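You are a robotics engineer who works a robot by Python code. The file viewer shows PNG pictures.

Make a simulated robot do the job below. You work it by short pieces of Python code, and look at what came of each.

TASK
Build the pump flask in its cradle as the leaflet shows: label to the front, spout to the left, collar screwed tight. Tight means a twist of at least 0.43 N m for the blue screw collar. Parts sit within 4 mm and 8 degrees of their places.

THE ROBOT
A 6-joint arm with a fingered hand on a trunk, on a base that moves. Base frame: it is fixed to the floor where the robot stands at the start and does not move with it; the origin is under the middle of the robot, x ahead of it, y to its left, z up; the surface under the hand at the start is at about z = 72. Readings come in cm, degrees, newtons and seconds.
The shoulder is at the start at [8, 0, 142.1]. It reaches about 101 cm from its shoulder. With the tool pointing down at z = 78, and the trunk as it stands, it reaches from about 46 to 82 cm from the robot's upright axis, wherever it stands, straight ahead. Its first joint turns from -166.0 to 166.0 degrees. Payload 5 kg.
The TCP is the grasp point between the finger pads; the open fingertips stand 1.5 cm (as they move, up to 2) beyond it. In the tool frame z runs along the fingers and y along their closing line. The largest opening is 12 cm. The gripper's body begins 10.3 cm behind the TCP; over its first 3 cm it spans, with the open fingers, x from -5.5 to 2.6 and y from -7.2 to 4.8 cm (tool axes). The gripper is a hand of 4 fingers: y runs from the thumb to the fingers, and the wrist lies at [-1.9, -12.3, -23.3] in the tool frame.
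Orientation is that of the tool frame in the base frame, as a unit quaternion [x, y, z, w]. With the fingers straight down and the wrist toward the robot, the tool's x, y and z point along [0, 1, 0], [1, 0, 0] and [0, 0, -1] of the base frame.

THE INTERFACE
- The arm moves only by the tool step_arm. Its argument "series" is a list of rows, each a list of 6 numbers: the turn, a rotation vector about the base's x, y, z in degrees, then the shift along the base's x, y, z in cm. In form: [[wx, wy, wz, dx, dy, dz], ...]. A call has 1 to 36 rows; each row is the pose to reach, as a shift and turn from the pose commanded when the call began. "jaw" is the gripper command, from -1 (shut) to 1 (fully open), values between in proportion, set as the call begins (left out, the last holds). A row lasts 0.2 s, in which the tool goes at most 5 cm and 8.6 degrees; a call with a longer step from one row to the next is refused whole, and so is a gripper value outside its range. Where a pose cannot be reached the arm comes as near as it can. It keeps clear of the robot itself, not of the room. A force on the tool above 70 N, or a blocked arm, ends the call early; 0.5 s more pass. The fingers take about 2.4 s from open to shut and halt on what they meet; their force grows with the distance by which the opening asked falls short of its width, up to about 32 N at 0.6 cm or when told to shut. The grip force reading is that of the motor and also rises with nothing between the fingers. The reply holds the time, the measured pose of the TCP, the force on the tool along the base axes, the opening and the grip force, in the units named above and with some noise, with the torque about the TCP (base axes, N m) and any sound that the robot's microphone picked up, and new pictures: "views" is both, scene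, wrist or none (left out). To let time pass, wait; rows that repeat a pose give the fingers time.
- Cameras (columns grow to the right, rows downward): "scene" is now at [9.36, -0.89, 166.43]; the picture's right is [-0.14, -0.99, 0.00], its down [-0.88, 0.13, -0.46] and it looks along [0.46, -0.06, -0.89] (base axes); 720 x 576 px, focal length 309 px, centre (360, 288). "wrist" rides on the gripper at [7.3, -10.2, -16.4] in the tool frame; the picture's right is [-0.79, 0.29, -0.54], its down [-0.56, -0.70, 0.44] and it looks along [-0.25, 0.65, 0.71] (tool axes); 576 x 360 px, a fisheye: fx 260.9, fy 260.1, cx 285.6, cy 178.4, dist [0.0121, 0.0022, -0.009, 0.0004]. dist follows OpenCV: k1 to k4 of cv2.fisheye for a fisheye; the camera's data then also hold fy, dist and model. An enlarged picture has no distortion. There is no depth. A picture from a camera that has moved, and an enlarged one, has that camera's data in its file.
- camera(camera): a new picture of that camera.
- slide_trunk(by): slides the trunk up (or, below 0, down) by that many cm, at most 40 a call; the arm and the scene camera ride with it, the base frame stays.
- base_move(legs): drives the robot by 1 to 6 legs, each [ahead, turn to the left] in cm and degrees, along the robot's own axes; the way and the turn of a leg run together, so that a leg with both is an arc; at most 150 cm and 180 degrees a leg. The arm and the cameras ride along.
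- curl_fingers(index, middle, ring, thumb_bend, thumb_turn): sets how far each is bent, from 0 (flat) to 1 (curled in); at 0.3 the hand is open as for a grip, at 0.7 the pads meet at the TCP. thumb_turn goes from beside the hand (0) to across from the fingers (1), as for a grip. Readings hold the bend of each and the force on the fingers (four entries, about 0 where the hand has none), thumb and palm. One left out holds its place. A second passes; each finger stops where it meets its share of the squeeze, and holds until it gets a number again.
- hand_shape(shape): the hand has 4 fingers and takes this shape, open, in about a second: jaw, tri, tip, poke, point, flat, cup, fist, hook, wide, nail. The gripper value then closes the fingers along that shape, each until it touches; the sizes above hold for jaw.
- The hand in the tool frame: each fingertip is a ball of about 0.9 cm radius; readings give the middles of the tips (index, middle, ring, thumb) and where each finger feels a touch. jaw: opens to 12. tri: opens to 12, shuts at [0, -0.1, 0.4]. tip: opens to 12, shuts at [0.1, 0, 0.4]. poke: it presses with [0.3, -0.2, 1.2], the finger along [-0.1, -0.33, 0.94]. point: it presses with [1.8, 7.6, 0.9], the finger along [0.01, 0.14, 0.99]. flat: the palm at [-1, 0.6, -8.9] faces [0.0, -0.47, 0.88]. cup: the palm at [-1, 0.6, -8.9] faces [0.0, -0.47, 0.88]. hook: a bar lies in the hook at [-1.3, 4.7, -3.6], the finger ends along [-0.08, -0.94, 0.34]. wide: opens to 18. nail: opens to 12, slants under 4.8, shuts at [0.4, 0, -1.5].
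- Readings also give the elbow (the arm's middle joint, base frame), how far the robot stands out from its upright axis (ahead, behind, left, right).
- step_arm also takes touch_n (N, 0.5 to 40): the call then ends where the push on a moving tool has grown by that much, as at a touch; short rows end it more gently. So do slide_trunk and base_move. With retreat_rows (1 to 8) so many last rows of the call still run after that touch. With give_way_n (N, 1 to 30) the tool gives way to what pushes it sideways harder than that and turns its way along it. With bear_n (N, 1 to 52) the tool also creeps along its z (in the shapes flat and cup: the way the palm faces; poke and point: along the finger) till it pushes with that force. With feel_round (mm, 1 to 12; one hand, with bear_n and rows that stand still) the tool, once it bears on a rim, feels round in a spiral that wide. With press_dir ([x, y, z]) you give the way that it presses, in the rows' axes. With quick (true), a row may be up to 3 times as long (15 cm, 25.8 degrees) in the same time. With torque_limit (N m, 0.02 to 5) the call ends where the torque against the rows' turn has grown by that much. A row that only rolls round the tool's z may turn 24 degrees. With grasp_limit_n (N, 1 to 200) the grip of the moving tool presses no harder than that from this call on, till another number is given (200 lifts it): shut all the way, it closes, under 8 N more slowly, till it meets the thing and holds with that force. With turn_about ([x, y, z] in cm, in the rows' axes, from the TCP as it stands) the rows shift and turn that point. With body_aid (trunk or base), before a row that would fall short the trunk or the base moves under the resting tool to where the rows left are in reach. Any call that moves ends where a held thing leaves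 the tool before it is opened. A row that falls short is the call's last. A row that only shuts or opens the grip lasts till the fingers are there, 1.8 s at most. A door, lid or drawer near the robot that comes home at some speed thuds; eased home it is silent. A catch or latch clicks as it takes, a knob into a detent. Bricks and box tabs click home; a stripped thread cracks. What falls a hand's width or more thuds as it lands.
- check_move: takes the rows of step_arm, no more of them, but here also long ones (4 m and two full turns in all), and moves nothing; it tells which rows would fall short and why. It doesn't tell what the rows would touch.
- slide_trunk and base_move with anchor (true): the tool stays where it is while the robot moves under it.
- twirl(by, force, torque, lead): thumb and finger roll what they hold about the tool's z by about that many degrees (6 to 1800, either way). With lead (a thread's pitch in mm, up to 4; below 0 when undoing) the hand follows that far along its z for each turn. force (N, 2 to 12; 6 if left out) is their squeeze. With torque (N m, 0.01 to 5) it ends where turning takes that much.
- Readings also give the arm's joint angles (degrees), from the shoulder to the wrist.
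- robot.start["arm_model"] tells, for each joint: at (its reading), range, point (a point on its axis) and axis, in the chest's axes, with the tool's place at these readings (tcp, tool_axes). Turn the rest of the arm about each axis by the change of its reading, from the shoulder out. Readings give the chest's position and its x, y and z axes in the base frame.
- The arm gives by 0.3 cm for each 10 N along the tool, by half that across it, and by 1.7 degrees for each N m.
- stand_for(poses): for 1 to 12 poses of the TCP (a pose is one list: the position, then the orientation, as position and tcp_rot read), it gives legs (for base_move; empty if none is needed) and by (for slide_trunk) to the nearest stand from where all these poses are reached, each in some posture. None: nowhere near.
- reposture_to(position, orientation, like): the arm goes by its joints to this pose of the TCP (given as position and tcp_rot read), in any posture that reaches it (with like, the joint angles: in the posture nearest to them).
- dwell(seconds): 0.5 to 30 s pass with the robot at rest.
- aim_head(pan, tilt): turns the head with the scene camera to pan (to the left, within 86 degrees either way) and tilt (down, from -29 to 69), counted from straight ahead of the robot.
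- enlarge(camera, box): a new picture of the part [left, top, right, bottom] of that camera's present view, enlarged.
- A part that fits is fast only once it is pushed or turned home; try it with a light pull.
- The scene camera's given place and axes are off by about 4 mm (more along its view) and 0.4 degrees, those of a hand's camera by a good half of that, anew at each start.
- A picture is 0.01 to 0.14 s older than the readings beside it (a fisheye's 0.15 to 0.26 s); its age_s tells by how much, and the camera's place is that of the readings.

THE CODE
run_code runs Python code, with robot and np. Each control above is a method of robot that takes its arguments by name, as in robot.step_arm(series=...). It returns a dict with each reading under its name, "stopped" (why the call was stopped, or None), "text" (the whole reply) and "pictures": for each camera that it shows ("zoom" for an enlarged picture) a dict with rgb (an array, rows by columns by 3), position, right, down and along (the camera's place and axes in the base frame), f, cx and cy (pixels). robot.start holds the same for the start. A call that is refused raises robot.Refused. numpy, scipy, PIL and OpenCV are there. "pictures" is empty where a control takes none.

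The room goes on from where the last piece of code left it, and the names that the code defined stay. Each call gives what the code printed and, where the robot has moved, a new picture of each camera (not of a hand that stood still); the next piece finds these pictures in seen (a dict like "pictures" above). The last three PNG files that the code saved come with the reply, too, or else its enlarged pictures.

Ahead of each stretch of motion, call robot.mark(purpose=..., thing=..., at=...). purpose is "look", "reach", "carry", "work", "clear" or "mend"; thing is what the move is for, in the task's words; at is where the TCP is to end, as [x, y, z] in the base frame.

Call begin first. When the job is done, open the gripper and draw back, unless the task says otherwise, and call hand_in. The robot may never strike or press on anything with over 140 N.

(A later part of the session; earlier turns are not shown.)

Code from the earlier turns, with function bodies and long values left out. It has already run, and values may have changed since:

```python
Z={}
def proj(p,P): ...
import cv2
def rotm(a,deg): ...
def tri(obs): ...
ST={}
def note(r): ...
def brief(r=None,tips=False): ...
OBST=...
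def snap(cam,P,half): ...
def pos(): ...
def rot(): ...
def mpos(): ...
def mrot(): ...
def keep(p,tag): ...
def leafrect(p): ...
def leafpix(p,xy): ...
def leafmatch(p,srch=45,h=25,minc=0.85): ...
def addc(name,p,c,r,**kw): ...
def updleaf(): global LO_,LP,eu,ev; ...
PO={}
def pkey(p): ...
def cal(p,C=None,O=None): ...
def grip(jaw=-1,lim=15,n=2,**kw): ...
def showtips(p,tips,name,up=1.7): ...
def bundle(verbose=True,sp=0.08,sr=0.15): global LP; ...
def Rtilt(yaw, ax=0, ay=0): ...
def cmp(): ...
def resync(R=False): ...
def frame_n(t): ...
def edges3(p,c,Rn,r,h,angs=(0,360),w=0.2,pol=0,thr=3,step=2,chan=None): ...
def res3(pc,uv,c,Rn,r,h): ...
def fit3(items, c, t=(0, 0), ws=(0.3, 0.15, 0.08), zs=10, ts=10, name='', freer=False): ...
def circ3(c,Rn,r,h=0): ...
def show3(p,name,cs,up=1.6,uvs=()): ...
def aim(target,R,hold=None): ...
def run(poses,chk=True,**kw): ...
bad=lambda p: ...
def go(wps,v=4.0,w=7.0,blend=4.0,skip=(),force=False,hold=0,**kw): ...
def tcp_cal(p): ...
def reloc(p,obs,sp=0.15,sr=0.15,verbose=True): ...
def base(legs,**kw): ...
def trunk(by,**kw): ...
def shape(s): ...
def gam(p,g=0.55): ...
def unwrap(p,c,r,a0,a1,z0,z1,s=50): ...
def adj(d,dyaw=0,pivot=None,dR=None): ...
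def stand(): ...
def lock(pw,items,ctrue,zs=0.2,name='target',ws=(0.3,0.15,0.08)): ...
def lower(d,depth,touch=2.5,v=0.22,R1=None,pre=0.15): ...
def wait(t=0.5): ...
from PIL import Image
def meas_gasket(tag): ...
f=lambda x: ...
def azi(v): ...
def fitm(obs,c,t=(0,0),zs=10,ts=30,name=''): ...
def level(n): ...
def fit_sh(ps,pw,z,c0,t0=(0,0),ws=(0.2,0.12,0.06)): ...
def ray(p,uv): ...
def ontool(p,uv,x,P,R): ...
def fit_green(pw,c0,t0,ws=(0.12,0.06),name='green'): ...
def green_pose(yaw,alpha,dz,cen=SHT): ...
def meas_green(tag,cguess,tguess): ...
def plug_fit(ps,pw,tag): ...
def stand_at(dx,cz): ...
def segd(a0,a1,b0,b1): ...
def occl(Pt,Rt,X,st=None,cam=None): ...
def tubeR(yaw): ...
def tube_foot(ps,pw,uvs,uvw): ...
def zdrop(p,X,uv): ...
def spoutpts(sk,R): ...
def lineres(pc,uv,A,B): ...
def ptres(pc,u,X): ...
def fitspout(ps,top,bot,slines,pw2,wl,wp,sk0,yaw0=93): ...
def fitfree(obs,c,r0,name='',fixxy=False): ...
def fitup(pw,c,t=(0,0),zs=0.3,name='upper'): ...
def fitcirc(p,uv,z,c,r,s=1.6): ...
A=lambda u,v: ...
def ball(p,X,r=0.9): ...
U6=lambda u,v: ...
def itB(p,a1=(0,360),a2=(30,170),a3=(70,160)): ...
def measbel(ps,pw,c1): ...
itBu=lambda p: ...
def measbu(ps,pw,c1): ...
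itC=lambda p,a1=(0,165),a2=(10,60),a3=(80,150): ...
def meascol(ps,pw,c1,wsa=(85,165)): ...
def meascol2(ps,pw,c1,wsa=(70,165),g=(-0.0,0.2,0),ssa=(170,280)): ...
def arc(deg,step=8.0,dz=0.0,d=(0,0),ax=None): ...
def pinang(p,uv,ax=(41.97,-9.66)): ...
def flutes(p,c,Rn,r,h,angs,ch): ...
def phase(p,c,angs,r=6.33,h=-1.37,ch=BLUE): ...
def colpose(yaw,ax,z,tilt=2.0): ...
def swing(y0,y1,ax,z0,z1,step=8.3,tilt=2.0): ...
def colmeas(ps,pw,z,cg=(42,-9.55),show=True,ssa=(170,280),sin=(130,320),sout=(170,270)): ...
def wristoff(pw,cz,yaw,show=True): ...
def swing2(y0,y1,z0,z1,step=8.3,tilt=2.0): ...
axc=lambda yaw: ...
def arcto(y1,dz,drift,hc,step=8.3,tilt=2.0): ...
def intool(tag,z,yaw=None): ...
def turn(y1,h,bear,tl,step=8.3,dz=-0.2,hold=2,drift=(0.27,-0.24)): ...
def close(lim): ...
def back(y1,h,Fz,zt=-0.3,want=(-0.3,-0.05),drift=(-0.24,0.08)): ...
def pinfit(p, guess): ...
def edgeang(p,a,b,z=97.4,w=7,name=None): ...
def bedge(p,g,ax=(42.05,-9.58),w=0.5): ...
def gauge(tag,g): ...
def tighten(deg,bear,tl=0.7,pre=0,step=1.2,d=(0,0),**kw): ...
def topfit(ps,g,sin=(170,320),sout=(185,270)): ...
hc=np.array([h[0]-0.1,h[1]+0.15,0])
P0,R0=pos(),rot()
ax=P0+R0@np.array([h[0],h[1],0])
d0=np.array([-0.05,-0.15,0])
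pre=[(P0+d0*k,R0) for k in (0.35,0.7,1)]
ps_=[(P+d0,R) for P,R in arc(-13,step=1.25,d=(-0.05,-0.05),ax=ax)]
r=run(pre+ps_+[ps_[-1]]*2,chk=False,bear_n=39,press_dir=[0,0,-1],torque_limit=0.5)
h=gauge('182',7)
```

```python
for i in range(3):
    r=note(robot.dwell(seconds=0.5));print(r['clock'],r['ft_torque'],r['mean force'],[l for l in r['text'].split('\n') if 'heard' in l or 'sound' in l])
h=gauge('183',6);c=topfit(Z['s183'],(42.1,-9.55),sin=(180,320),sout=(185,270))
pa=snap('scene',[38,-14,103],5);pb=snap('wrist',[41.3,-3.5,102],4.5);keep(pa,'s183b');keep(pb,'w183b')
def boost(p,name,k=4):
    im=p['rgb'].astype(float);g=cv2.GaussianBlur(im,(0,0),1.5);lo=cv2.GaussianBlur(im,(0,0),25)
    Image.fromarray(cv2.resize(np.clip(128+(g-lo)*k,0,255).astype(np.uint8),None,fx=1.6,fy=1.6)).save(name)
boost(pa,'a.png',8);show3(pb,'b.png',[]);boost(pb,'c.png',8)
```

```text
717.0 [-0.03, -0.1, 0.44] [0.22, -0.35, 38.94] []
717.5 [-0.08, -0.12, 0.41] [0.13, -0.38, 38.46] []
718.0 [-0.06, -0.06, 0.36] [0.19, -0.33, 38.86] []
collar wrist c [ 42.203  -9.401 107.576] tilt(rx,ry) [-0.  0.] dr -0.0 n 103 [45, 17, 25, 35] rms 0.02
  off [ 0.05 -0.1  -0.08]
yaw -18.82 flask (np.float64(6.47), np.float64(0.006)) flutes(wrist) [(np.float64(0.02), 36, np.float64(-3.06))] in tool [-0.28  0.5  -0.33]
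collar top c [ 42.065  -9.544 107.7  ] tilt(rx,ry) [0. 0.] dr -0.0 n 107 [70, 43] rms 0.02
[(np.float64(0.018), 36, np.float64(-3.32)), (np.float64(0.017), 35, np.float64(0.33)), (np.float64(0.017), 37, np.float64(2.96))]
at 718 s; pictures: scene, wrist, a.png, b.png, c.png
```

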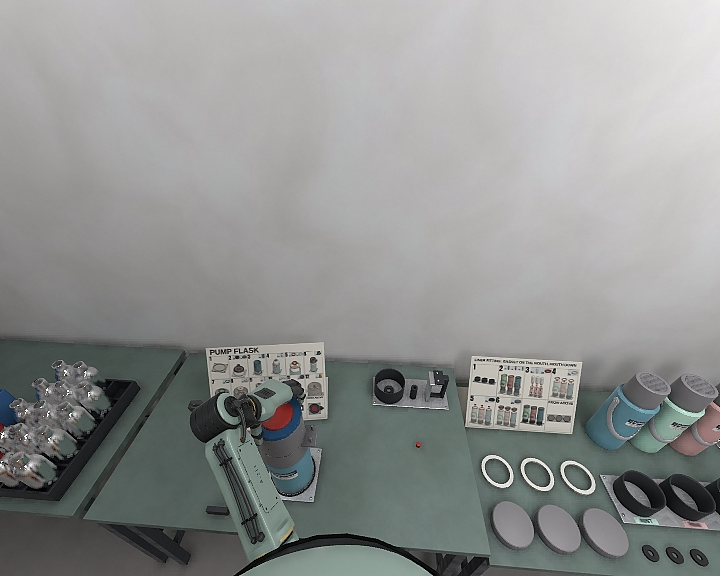

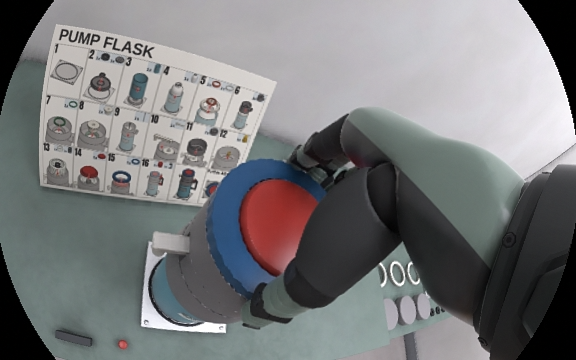

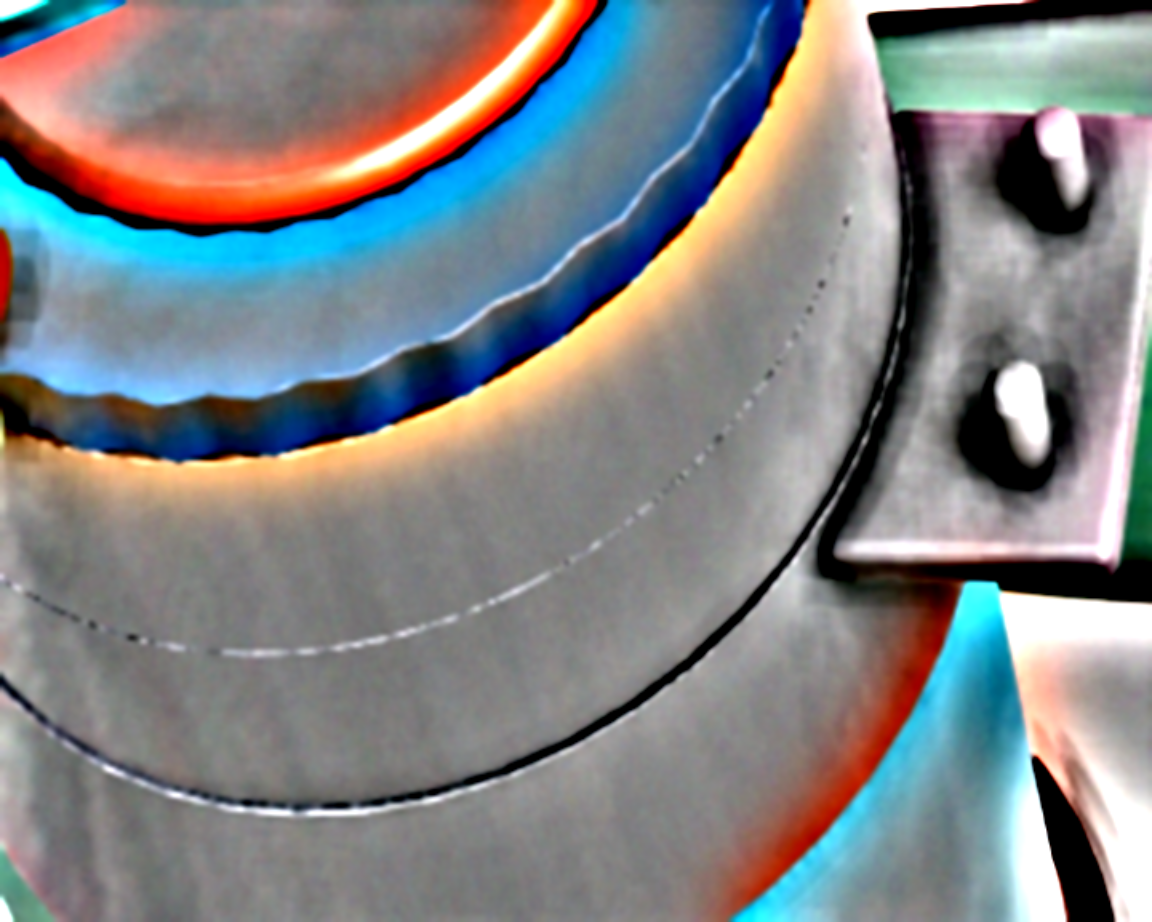

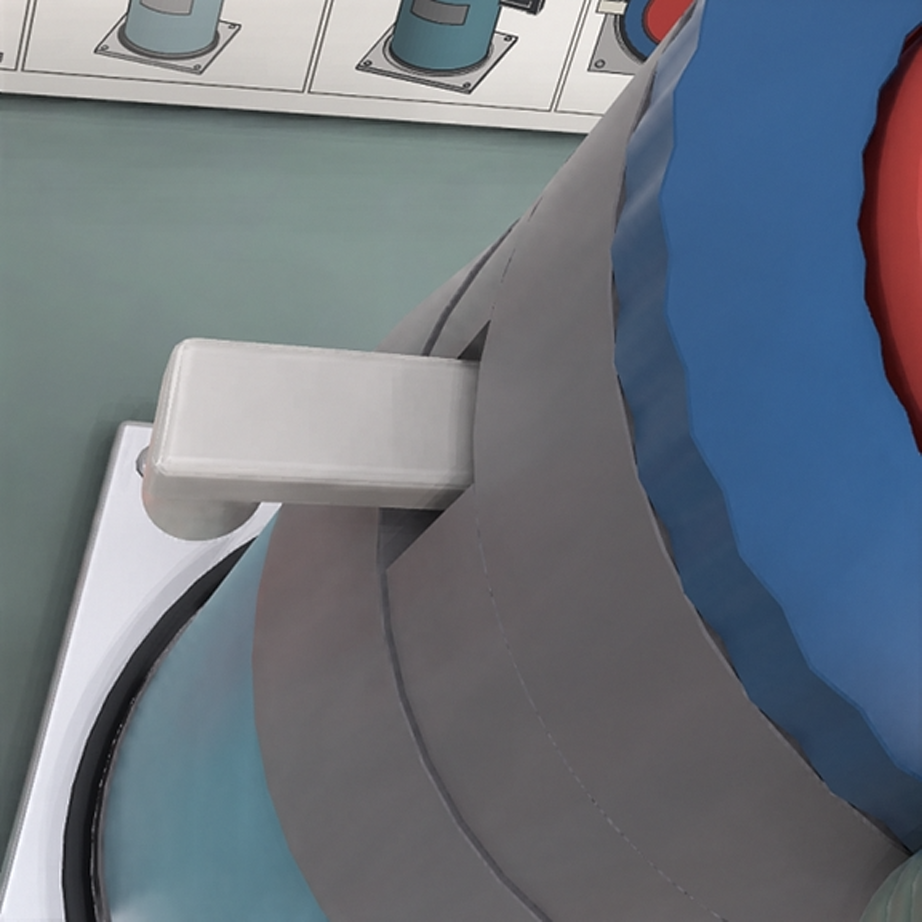

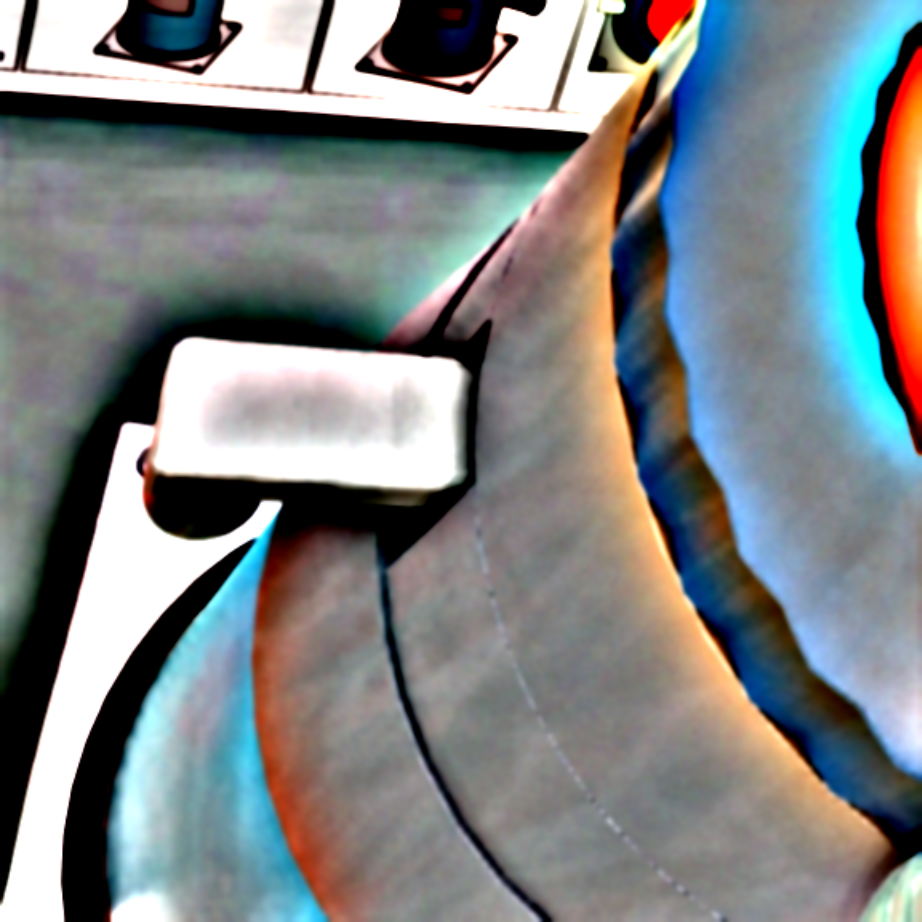

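```python
def unwrap(p,c,r,a0,a1,z0,z1,da=0.2,dz=0.03):
    A=np.radians(np.arange(a0,a1,da));Zs=np.arange(z1,z0,-dz)
    X=np.stack([c[0]+r*np.cos(A)[None,:]+0*Zs[:,None],c[1]+r*np.sin(A)[None,:]+0*Zs[:,None],Zs[:,None]+0*A[None,:]],-1).reshape(-1,3)
    uv=proj(cal(p),X).reshape(len(Zs),len(A),2).astype(np.float32)
    return cv2.remap(p['rgb'].astype(np.float32),uv[...,0],uv[...,1],cv2.INTER_LINEAR)
PO.clear()
rows=[];U={}
for t,c in (('s170',(42.16,-9.6)),('s175',(42.18,-9.555)),('s177',(42.45,-9.33)),('s178',(42.1,-9.55)),('s180',(42.158,-9.596)),('s182',(42.053,-9.551)),('s183',(42.065,-9.544))):
    u=unwrap(Z[t],c,6.4,180,275,98.0,106.6,da=0.1,dz=0.06).mean(2);U[t]=u
    hp=cv2.GaussianBlur(u,(0,0),sigmaX=3,sigmaY=3)-cv2.GaussianBlur(u,(0,0),sigmaX=40,sigmaY=3)
    im=np.clip(128+hp*45,0,255).astype(np.uint8);cv2.putText(im,t,(5,20),0,0.7,255,2);rows.append(im);rows.append(np.zeros((4,im.shape[1]),np.uint8))
Image.fromarray(np.vstack(rows)).save('a.png')
rows=[]
for t,c in (('w175',(42.175,-9.509,107.504)),('w178',(42.155,-9.499,107.515)),('w180',(42.289,-9.593,107.592)),('w181',(42.151,-9.539,107.569)),('w182',(42.113,-9.55,107.579)),('w183',(42.203,-9.401,107.576))):
    dz=c[2]-107.7
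    u=unwrap(Z[t],c,6.4,80,175,98.0+dz,106.6+dz,da=0.1,dz=0.06).mean(2);U[t]=u
    hp=cv2.GaussianBlur(u,(0,0),sigmaX=3,sigmaY=3)-cv2.GaussianBlur(u,(0,0),sigmaX=40,sigmaY=3)
    im=np.clip(128+hp*45,0,255).astype(np.uint8);cv2.putText(im,t,(5,20),0,0.7,255,2);rows.append(im);rows.append(np.zeros((4,im.shape[1]),np.uint8))
Image.fromarray(np.vstack(rows)).save('b.png')
```

```text
at 718 s; pictures: a.png, b.png
```

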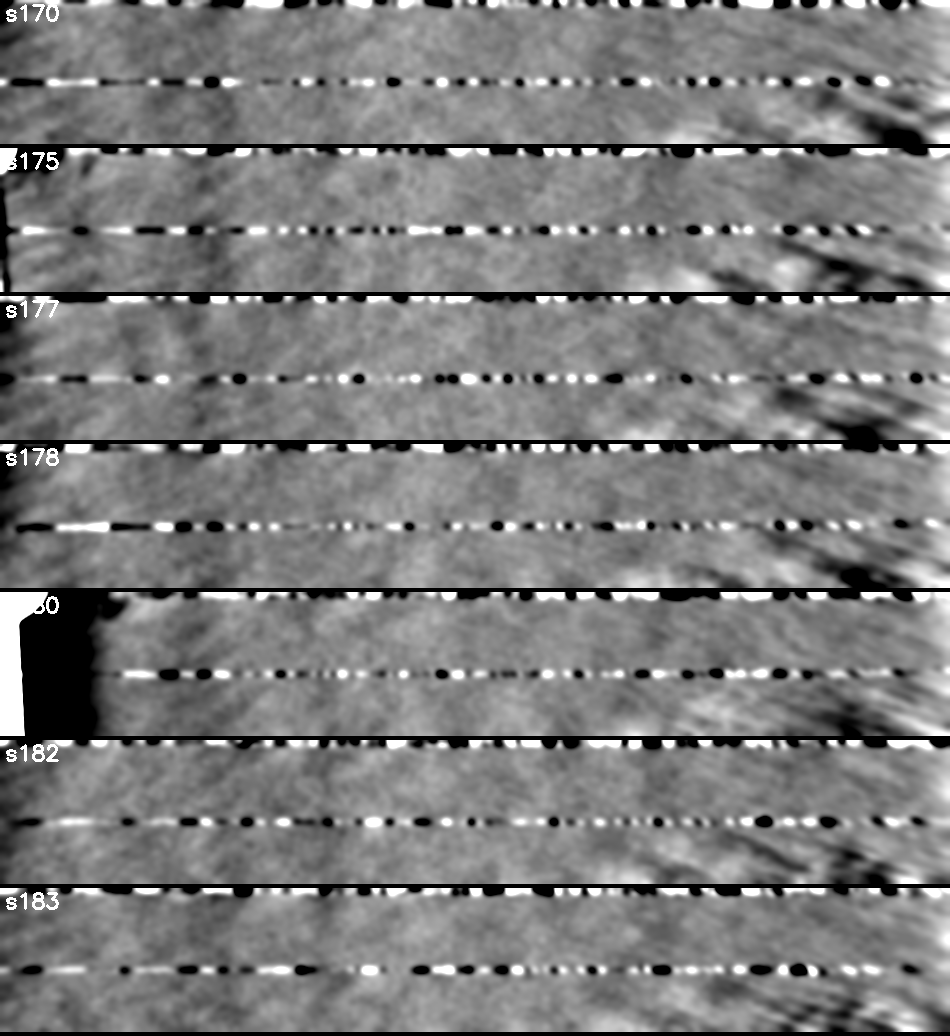

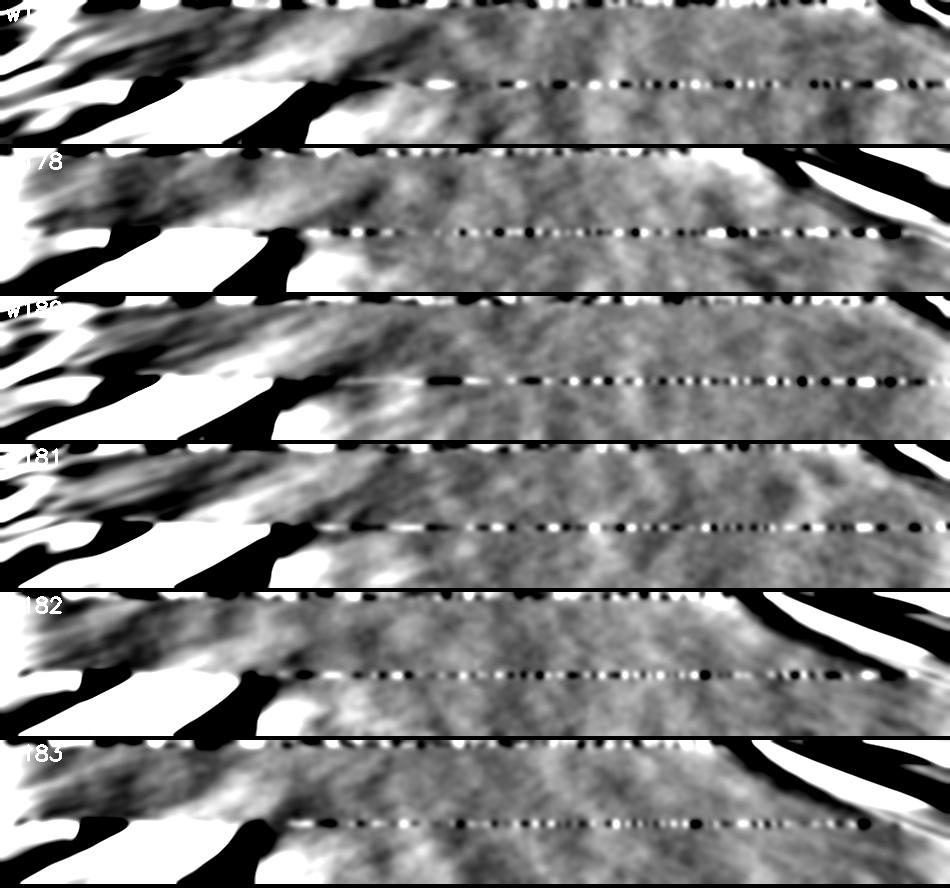

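```python
def plain(deg,n,dz=0,d=(0,0),tl=0.7,lead=0):
    P0,R0=pos(),rot();ax=P0+R0@np.array([h[0],h[1],0]);ps_=[]
    D=np.array([d[0],d[1],dz])
    for i in range(lead): ps_.append((P0+D*(i+1)/lead,R0))
    for i in range(n):
        x=(i+1)/n;Rz=rotm([0,0,1],-deg*x);ps_.append((ax+Rz@(P0-ax)+D*(1 if lead else x),Rz@R0))
    robot.mark(purpose='work',thing='blue screw collar',at=[float(x) for x in ps_[-1][0]])
    t0=ST['clock'];r=run(ps_,chk=False,torque_limit=tl);brief(r);print('took',round(r['clock']-t0,2),'rows',len(ps_)*0.2);return r
resync(R=True)
r=plain(8,6,d=(0,-0.03))
h=gauge('184',6);c=topfit(Z['s184'],(42.1,-9.55),sin=(170,320),sout=(185,270))
```

```text
t720.2 p[42.07, -8.98, 107.17] yaw-26.0 zax[ 3.3 -0.5] F[0.6, 0.5, 41.4] T[-0.15, -0.21, 0.8] w11.49 gf31.9 ff[27.1, 12.3, 6.2, 0.0, 43.0, 0.1] stop=None
   > touch: [[0.88, 6.6, -0.17], [-1.27, 6.66, 0.3], [-3.36, 5.94, -0.09], [-0.53, -5.94, -0.83]]
   > joints allow a turn about the tool's z of: [20.0, -150.0]
took 2.2 rows 1.2000000000000002
collar wrist c [ 42.135  -9.407 107.445] tilt(rx,ry) [0. 0.] dr -0.0 n 108 [45, 16, 25, 35] rms 0.022
  off [ 0.11 -0.09  0.05]
yaw -25.95 flask (np.float64(5.66), np.float64(0.004)) flutes(wrist) [(np.float64(0.019), 36, np.float64(1.13))] in tool [-0.34  0.5  -0.39]
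collar top c [ 42.055  -9.554 107.7  ] tilt(rx,ry) [0.   0.01] dr -0.0 n 111 [75, 43] rms 0.021
[(np.float64(0.019), 36, np.float64(1.35)), (np.float64(0.017), 37, np.float64(-2.23)), (np.float64(0.017), 35, np.float64(5.13))]
at 720 s; pictures: scene, wrist, b.png, a.png
```

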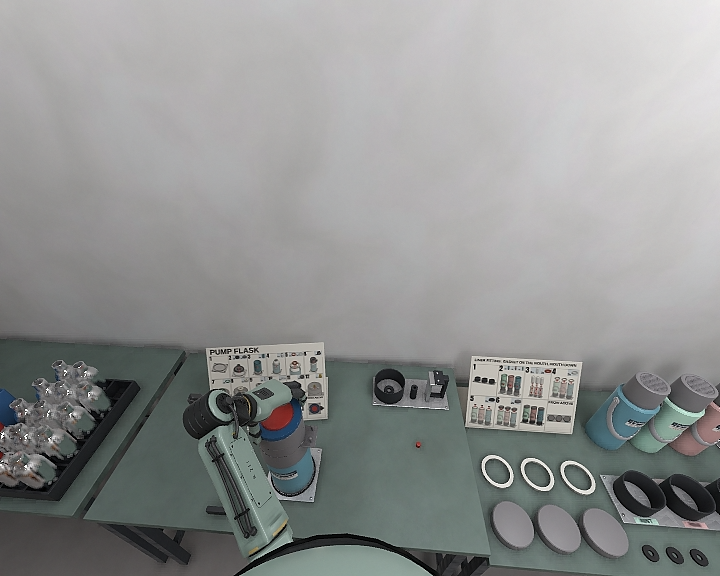

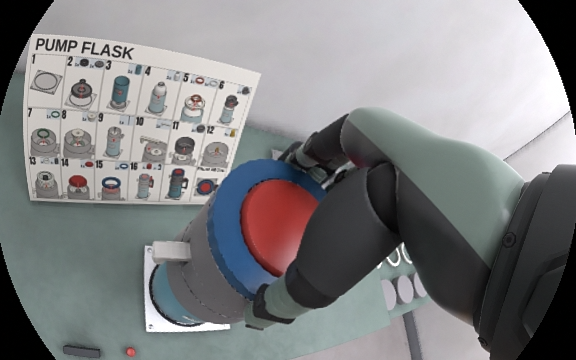

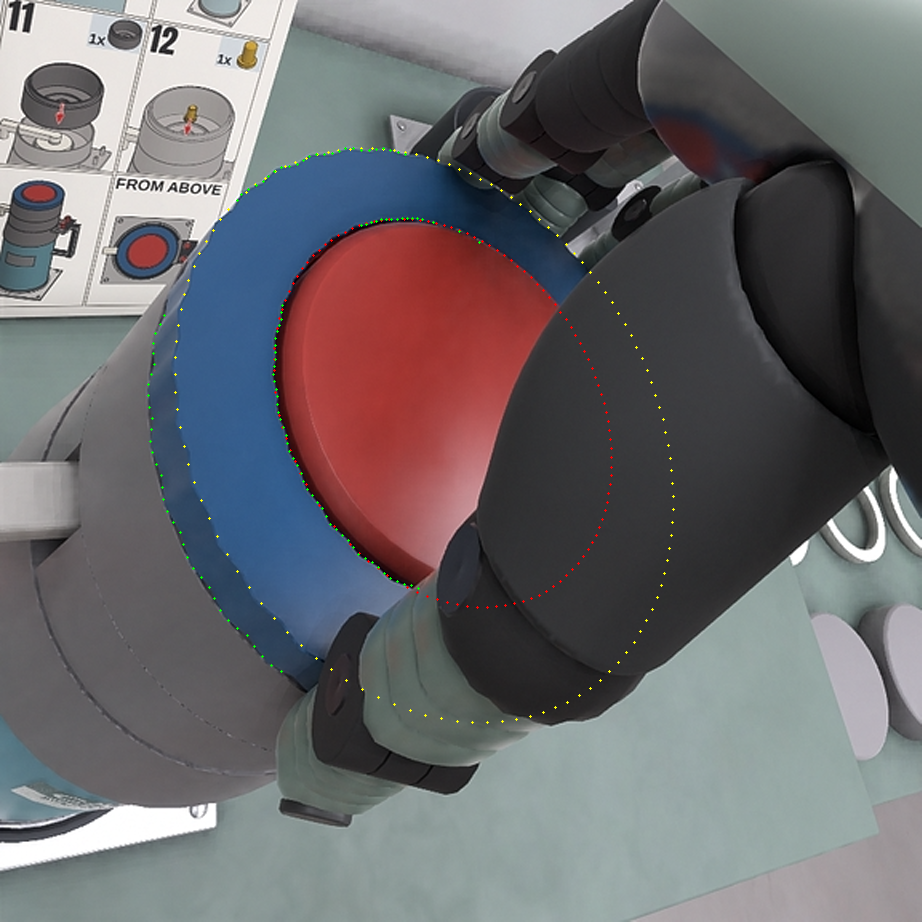

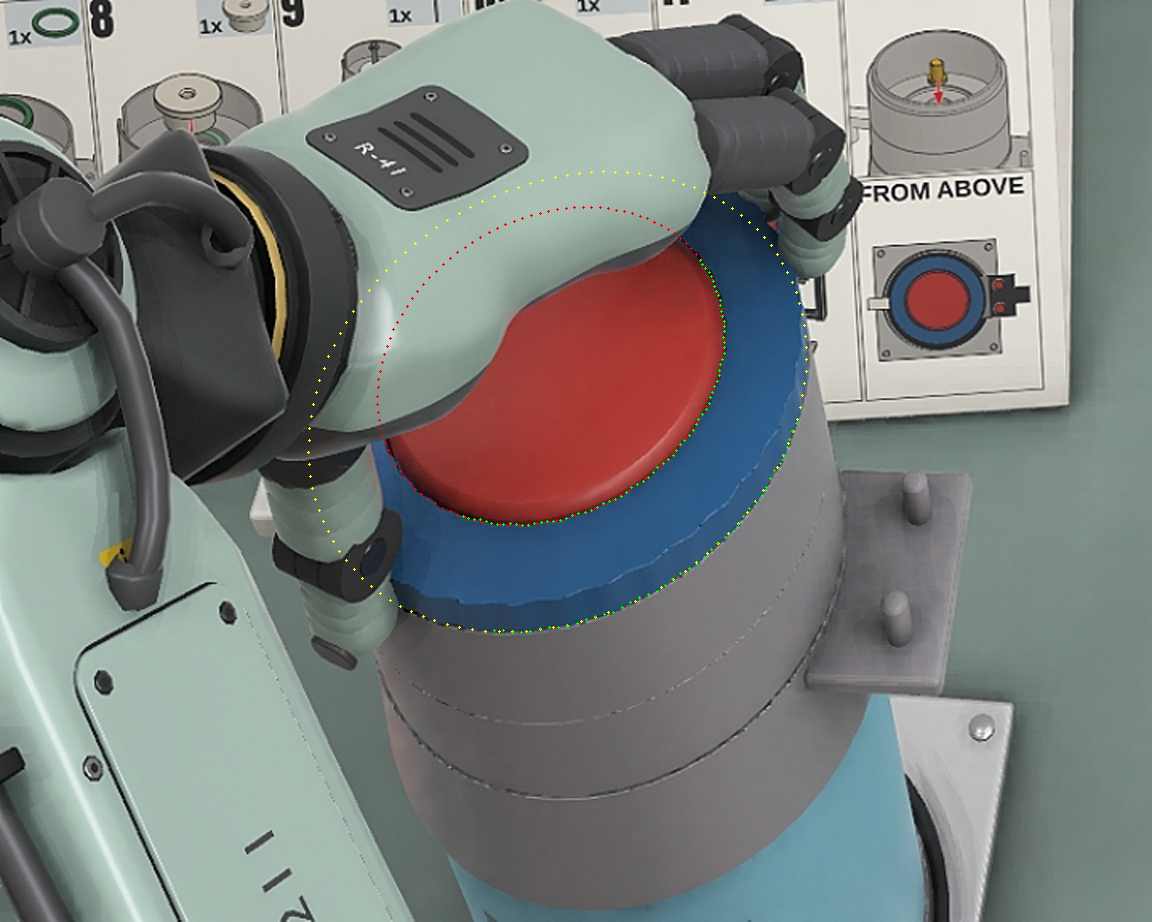

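```python
resync(R=True)
P0,R0=pos(),rot();d0=np.array([0.18,0.08,0])
robot.mark(purpose='clear',thing='blue screw collar',at=[float(x) for x in P0+d0])
r=run([(P0+d0*k,R0) for k in (0.3,0.55,0.75,0.9,1,1,1)],chk=False,bear_n=5,press_dir=[0,0,-1]);brief(r,True)
h=gauge('185',4);c=topfit(Z['s185'],(42.1,-9.55),sin=(170,320),sout=(185,270))
```

```text
t722.0 p[42.11, -9.08, 107.37] yaw-27.3 zax[ 2.4 -1.1] F[0.1, 0.5, 4.9] T[-0.01, -0.22, 0.22] w11.5 gf32.6 ff[20.8, 12.4, 5.8, 0.1, 38.6, 0.0] stop=None
   tips [[1.06, 7.16, 0.32], [-1.39, 7.24, 0.42], [-3.72, 6.4, 0.05], [-0.27, -6.76, 0.17]] bend [0.28, 0.29, 0.34, 0.38, 0.99]
   > mean force: [0.09, 0.01, 5.4]
   > touch: [[0.84, 6.57, -0.04], [-1.32, 6.62, 0.43], [-3.28, 5.9, 0.02], [-0.21, -6.02, -0.62]]
   > joints allow a turn about the tool's z of: [20.0, -140.0]
collar wrist c [ 42.112  -9.509 107.534] tilt(rx,ry) [0. 0.] dr -0.0 n 107 [45, 17, 25, 36] rms 0.021
  off [ 0.14  0.01 -0.03]
yaw -27.3 flask (np.float64(3.65), np.float64(0.007)) flutes(wrist) [(np.float64(0.02), 36, np.float64(-1.89))] in tool [-0.26  0.45 -0.13]
collar top c [ 42.09   -9.523 107.7  ] tilt(rx,ry) [0. 0.] dr -0.0 n 110 [75, 43] rms 0.021
[(np.float64(0.019), 36, np.float64(-1.99)), (np.float64(0.018), 35, np.float64(1.65)), (np.float64(0.017), 37, np.float64(4.3))]
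at 722 s; pictures: scene, wrist, b.png, a.png
```

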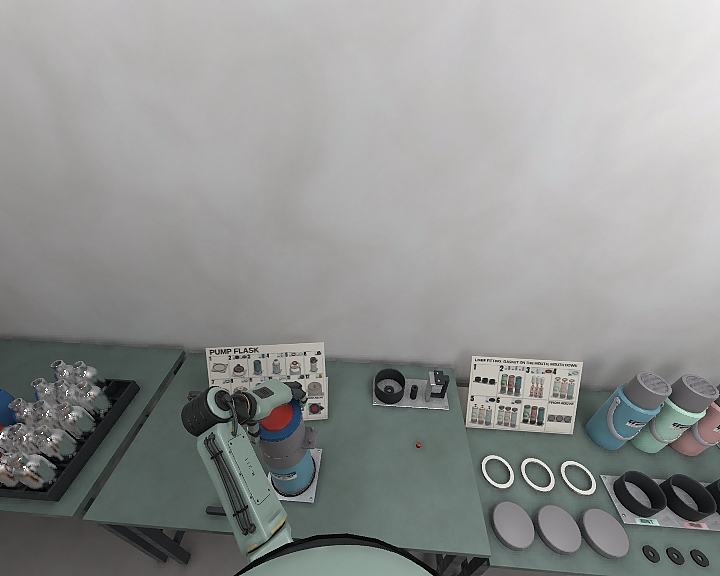

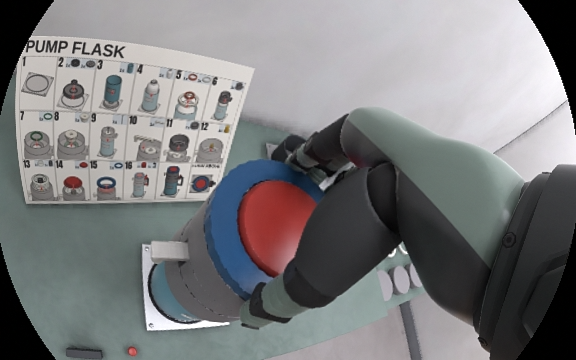

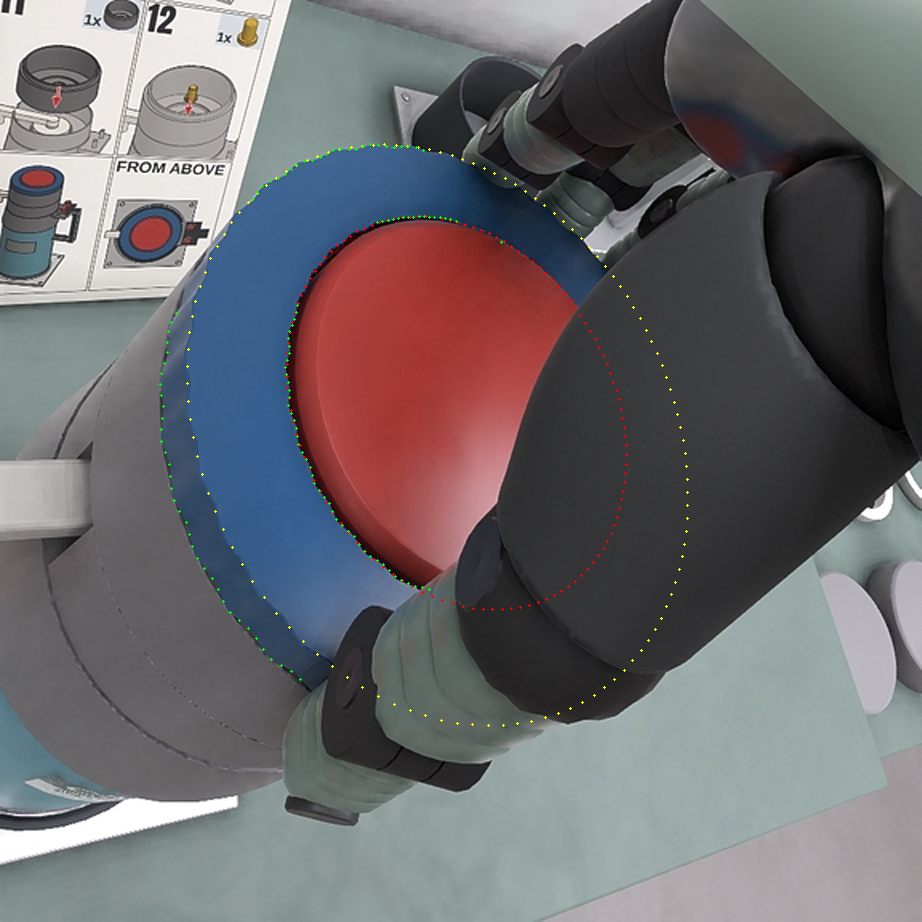

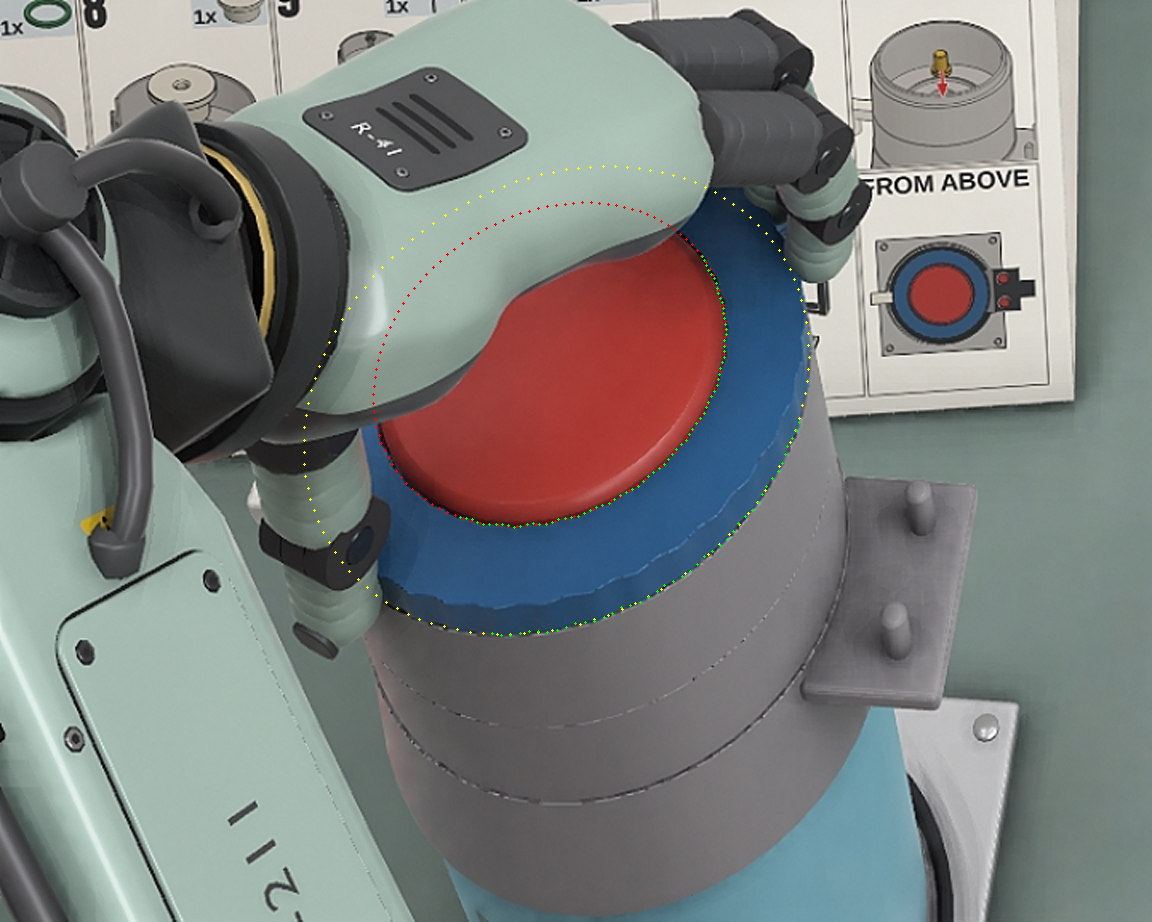

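```python
print([k for k in Z if 'hand' in k or 'leaf' in k or 'cap' in k])
# step 16 and the finished view, close up from the wrist camera
b=robot.enlarge(camera='wrist',box=[115,150,235,205])['pictures']['zoom'];b['cam']='wrist';keep(b,'leafW16')
show3(b,'a.png',[],up=2.0)
p=snap('scene',[76,-58,82],9);keep(p,'handS5');show3(p,'b.png',[])
show3(Z['handW4'],'c.png',[])
```

```text
['leafS', 'leafW', 'leafW2', 'w2leaf', 'leafS2', 'leafS3', 'leafS4', 'leafS5', 'handW', 'handS', 'handS3', 'handW3', 'handW4', 'cap2W']
at 722 s; pictures: a.png, b.png, c.png
```

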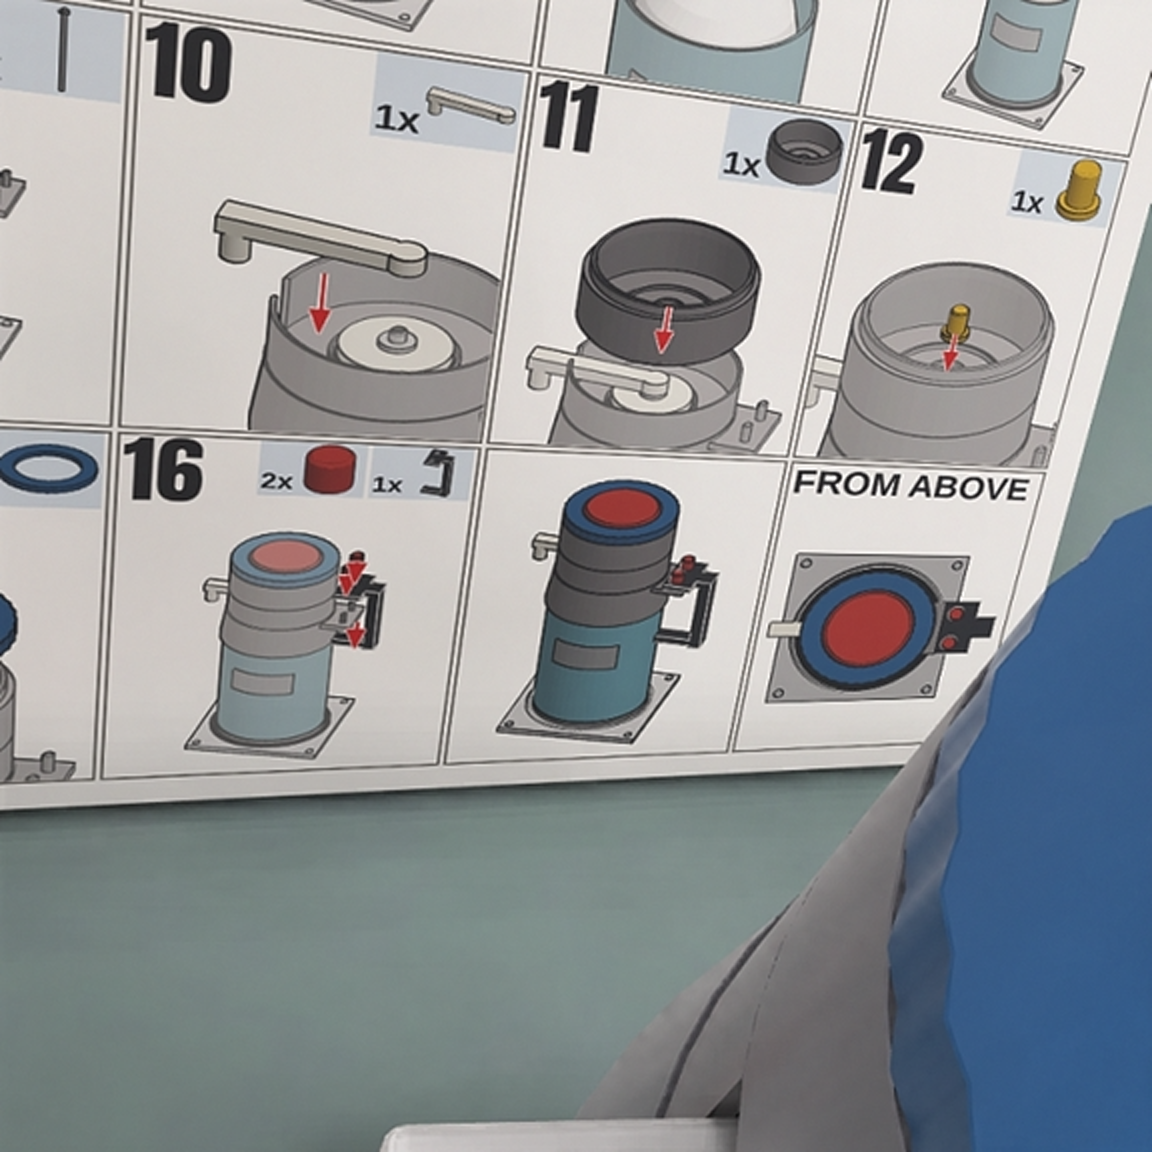

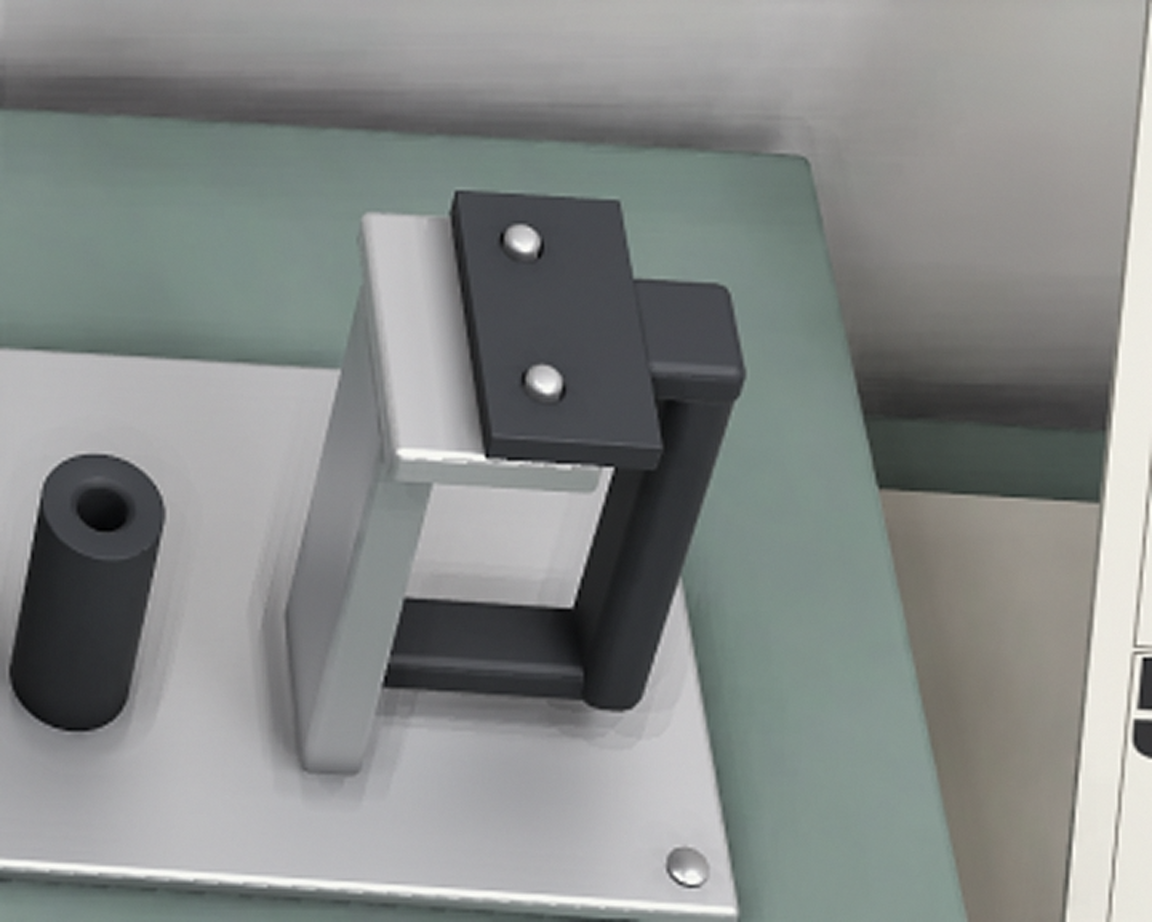

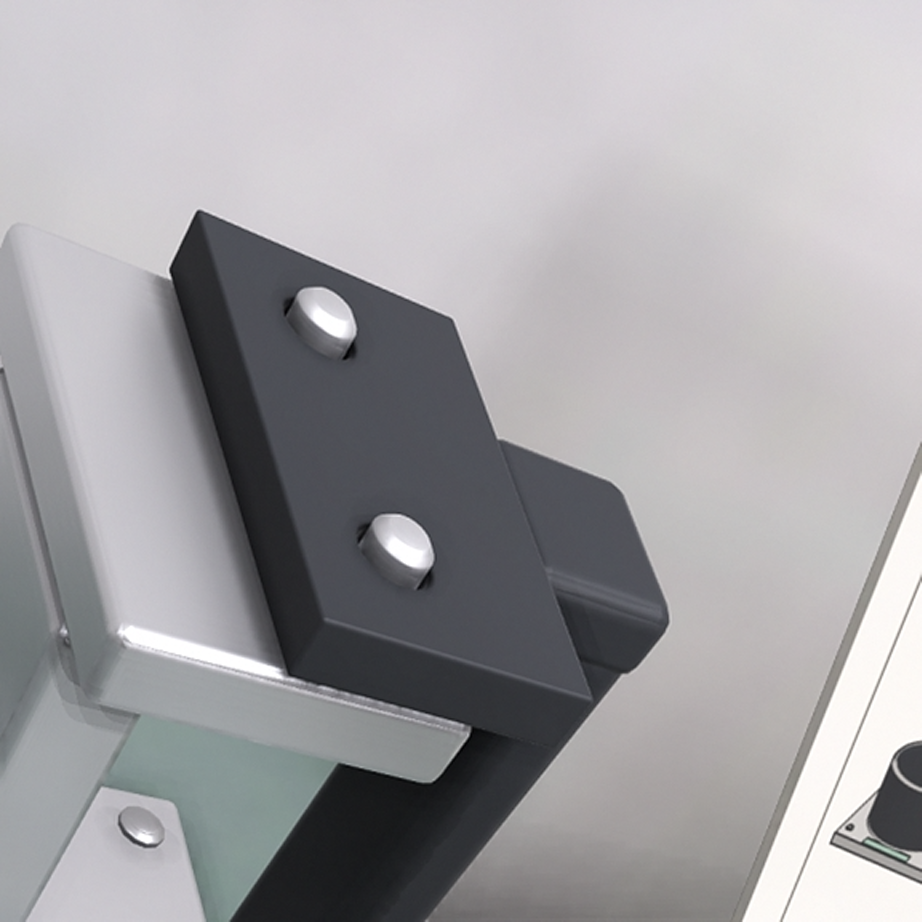

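```python
print(OBST)
S5,W4=Z['handS5'],Z['handW4']
prs={'plate far-in':((456,191),(199,209)),'plate far-out':((620,201),(453,319)),'plate near-out':((661,447),(594,698)),'plate near-in':((490,437),(325,619)),
'plate bot near-in':((487,455),(290,676)),'plate bot near-out':((657,469),(553,747)),'neck far-out':((727,284),(618,484)),'neck near-out':((745,375),(669,612)),'neck bot near-out':((739,399),(630,673)),
'pin far':((522,239),(324,308)),'pin near':((544,380),(401,536)),'shelf near-out top':((613,467),(472,728)),'shelf near-in top':((398,455),(122,632))}
for k,(a,b) in prs.items():
    print(k,tri([(S5,np.array(a)/1.6),(W4,np.array(b)/1.6)]))
show3(Z['handW3'],'a.png',[]);show3(Z['handS3'],'b.png',[]);show3(Z['handW'],'c.png',[])
```

```text
{'liner': ('cyl', 77.2, -39.1, 6, 79.6), 'tube': ('cyl', 75.72, -48.7, 1.3, 78.8), 'handle': ('cyl', 76.2, -57.5, 4.5, 86.4), 'stack': ('cyl', 42.0, -9.68, 6.6, 108.3), 'bracket': ('cyl', 42.75, -17.8, 3.3, 99.5), 'spoutbar': ('cyl', 41.35, -1.3, 1.3, 100.7)}
plate far-in (array([ 79.05834182, -55.03645693,  86.27502534]), [0.106, 0.106])
plate far-out (array([ 79.37025774, -58.42220272,  86.18013914]), [0.109, 0.109])
plate near-out (array([ 73.44770631, -58.81236573,  86.18081573]), [0.085, 0.085])
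plate near-in (array([ 73.1648507 , -55.42597236,  86.23789005]), [0.087, 0.087])
plate bot near-in (array([ 73.39435391, -55.54225979,  85.30110266]), [0.064, 0.064])
plate bot near-out (array([ 73.57363447, -58.89556722,  85.29394702]), [0.092, 0.092])
neck far-out (array([ 77.67288557, -60.47573855,  86.07604346]), [0.105, 0.105])
neck near-out (array([ 75.53692218, -60.63006574,  86.06650196]), [0.138, 0.138])
neck bot near-out (array([ 75.59707995, -60.72473995,  85.11174972]), [0.081, 0.081])
pin far (array([ 77.92631354, -56.27330064,  86.44475905]), [0.128, 0.128])
pin near (array([ 74.56978919, -56.52034812,  86.41279996]), [0.124, 0.124])
shelf near-out top (array([ 73.76264042, -58.06218744,  85.00238308]), [0.145, 0.145])
shelf near-in top (array([ 73.14203659, -53.7164409 ,  85.36063053]), [0.12, 0.12])
at 722 s; pictures: a.png, b.png, c.png
```

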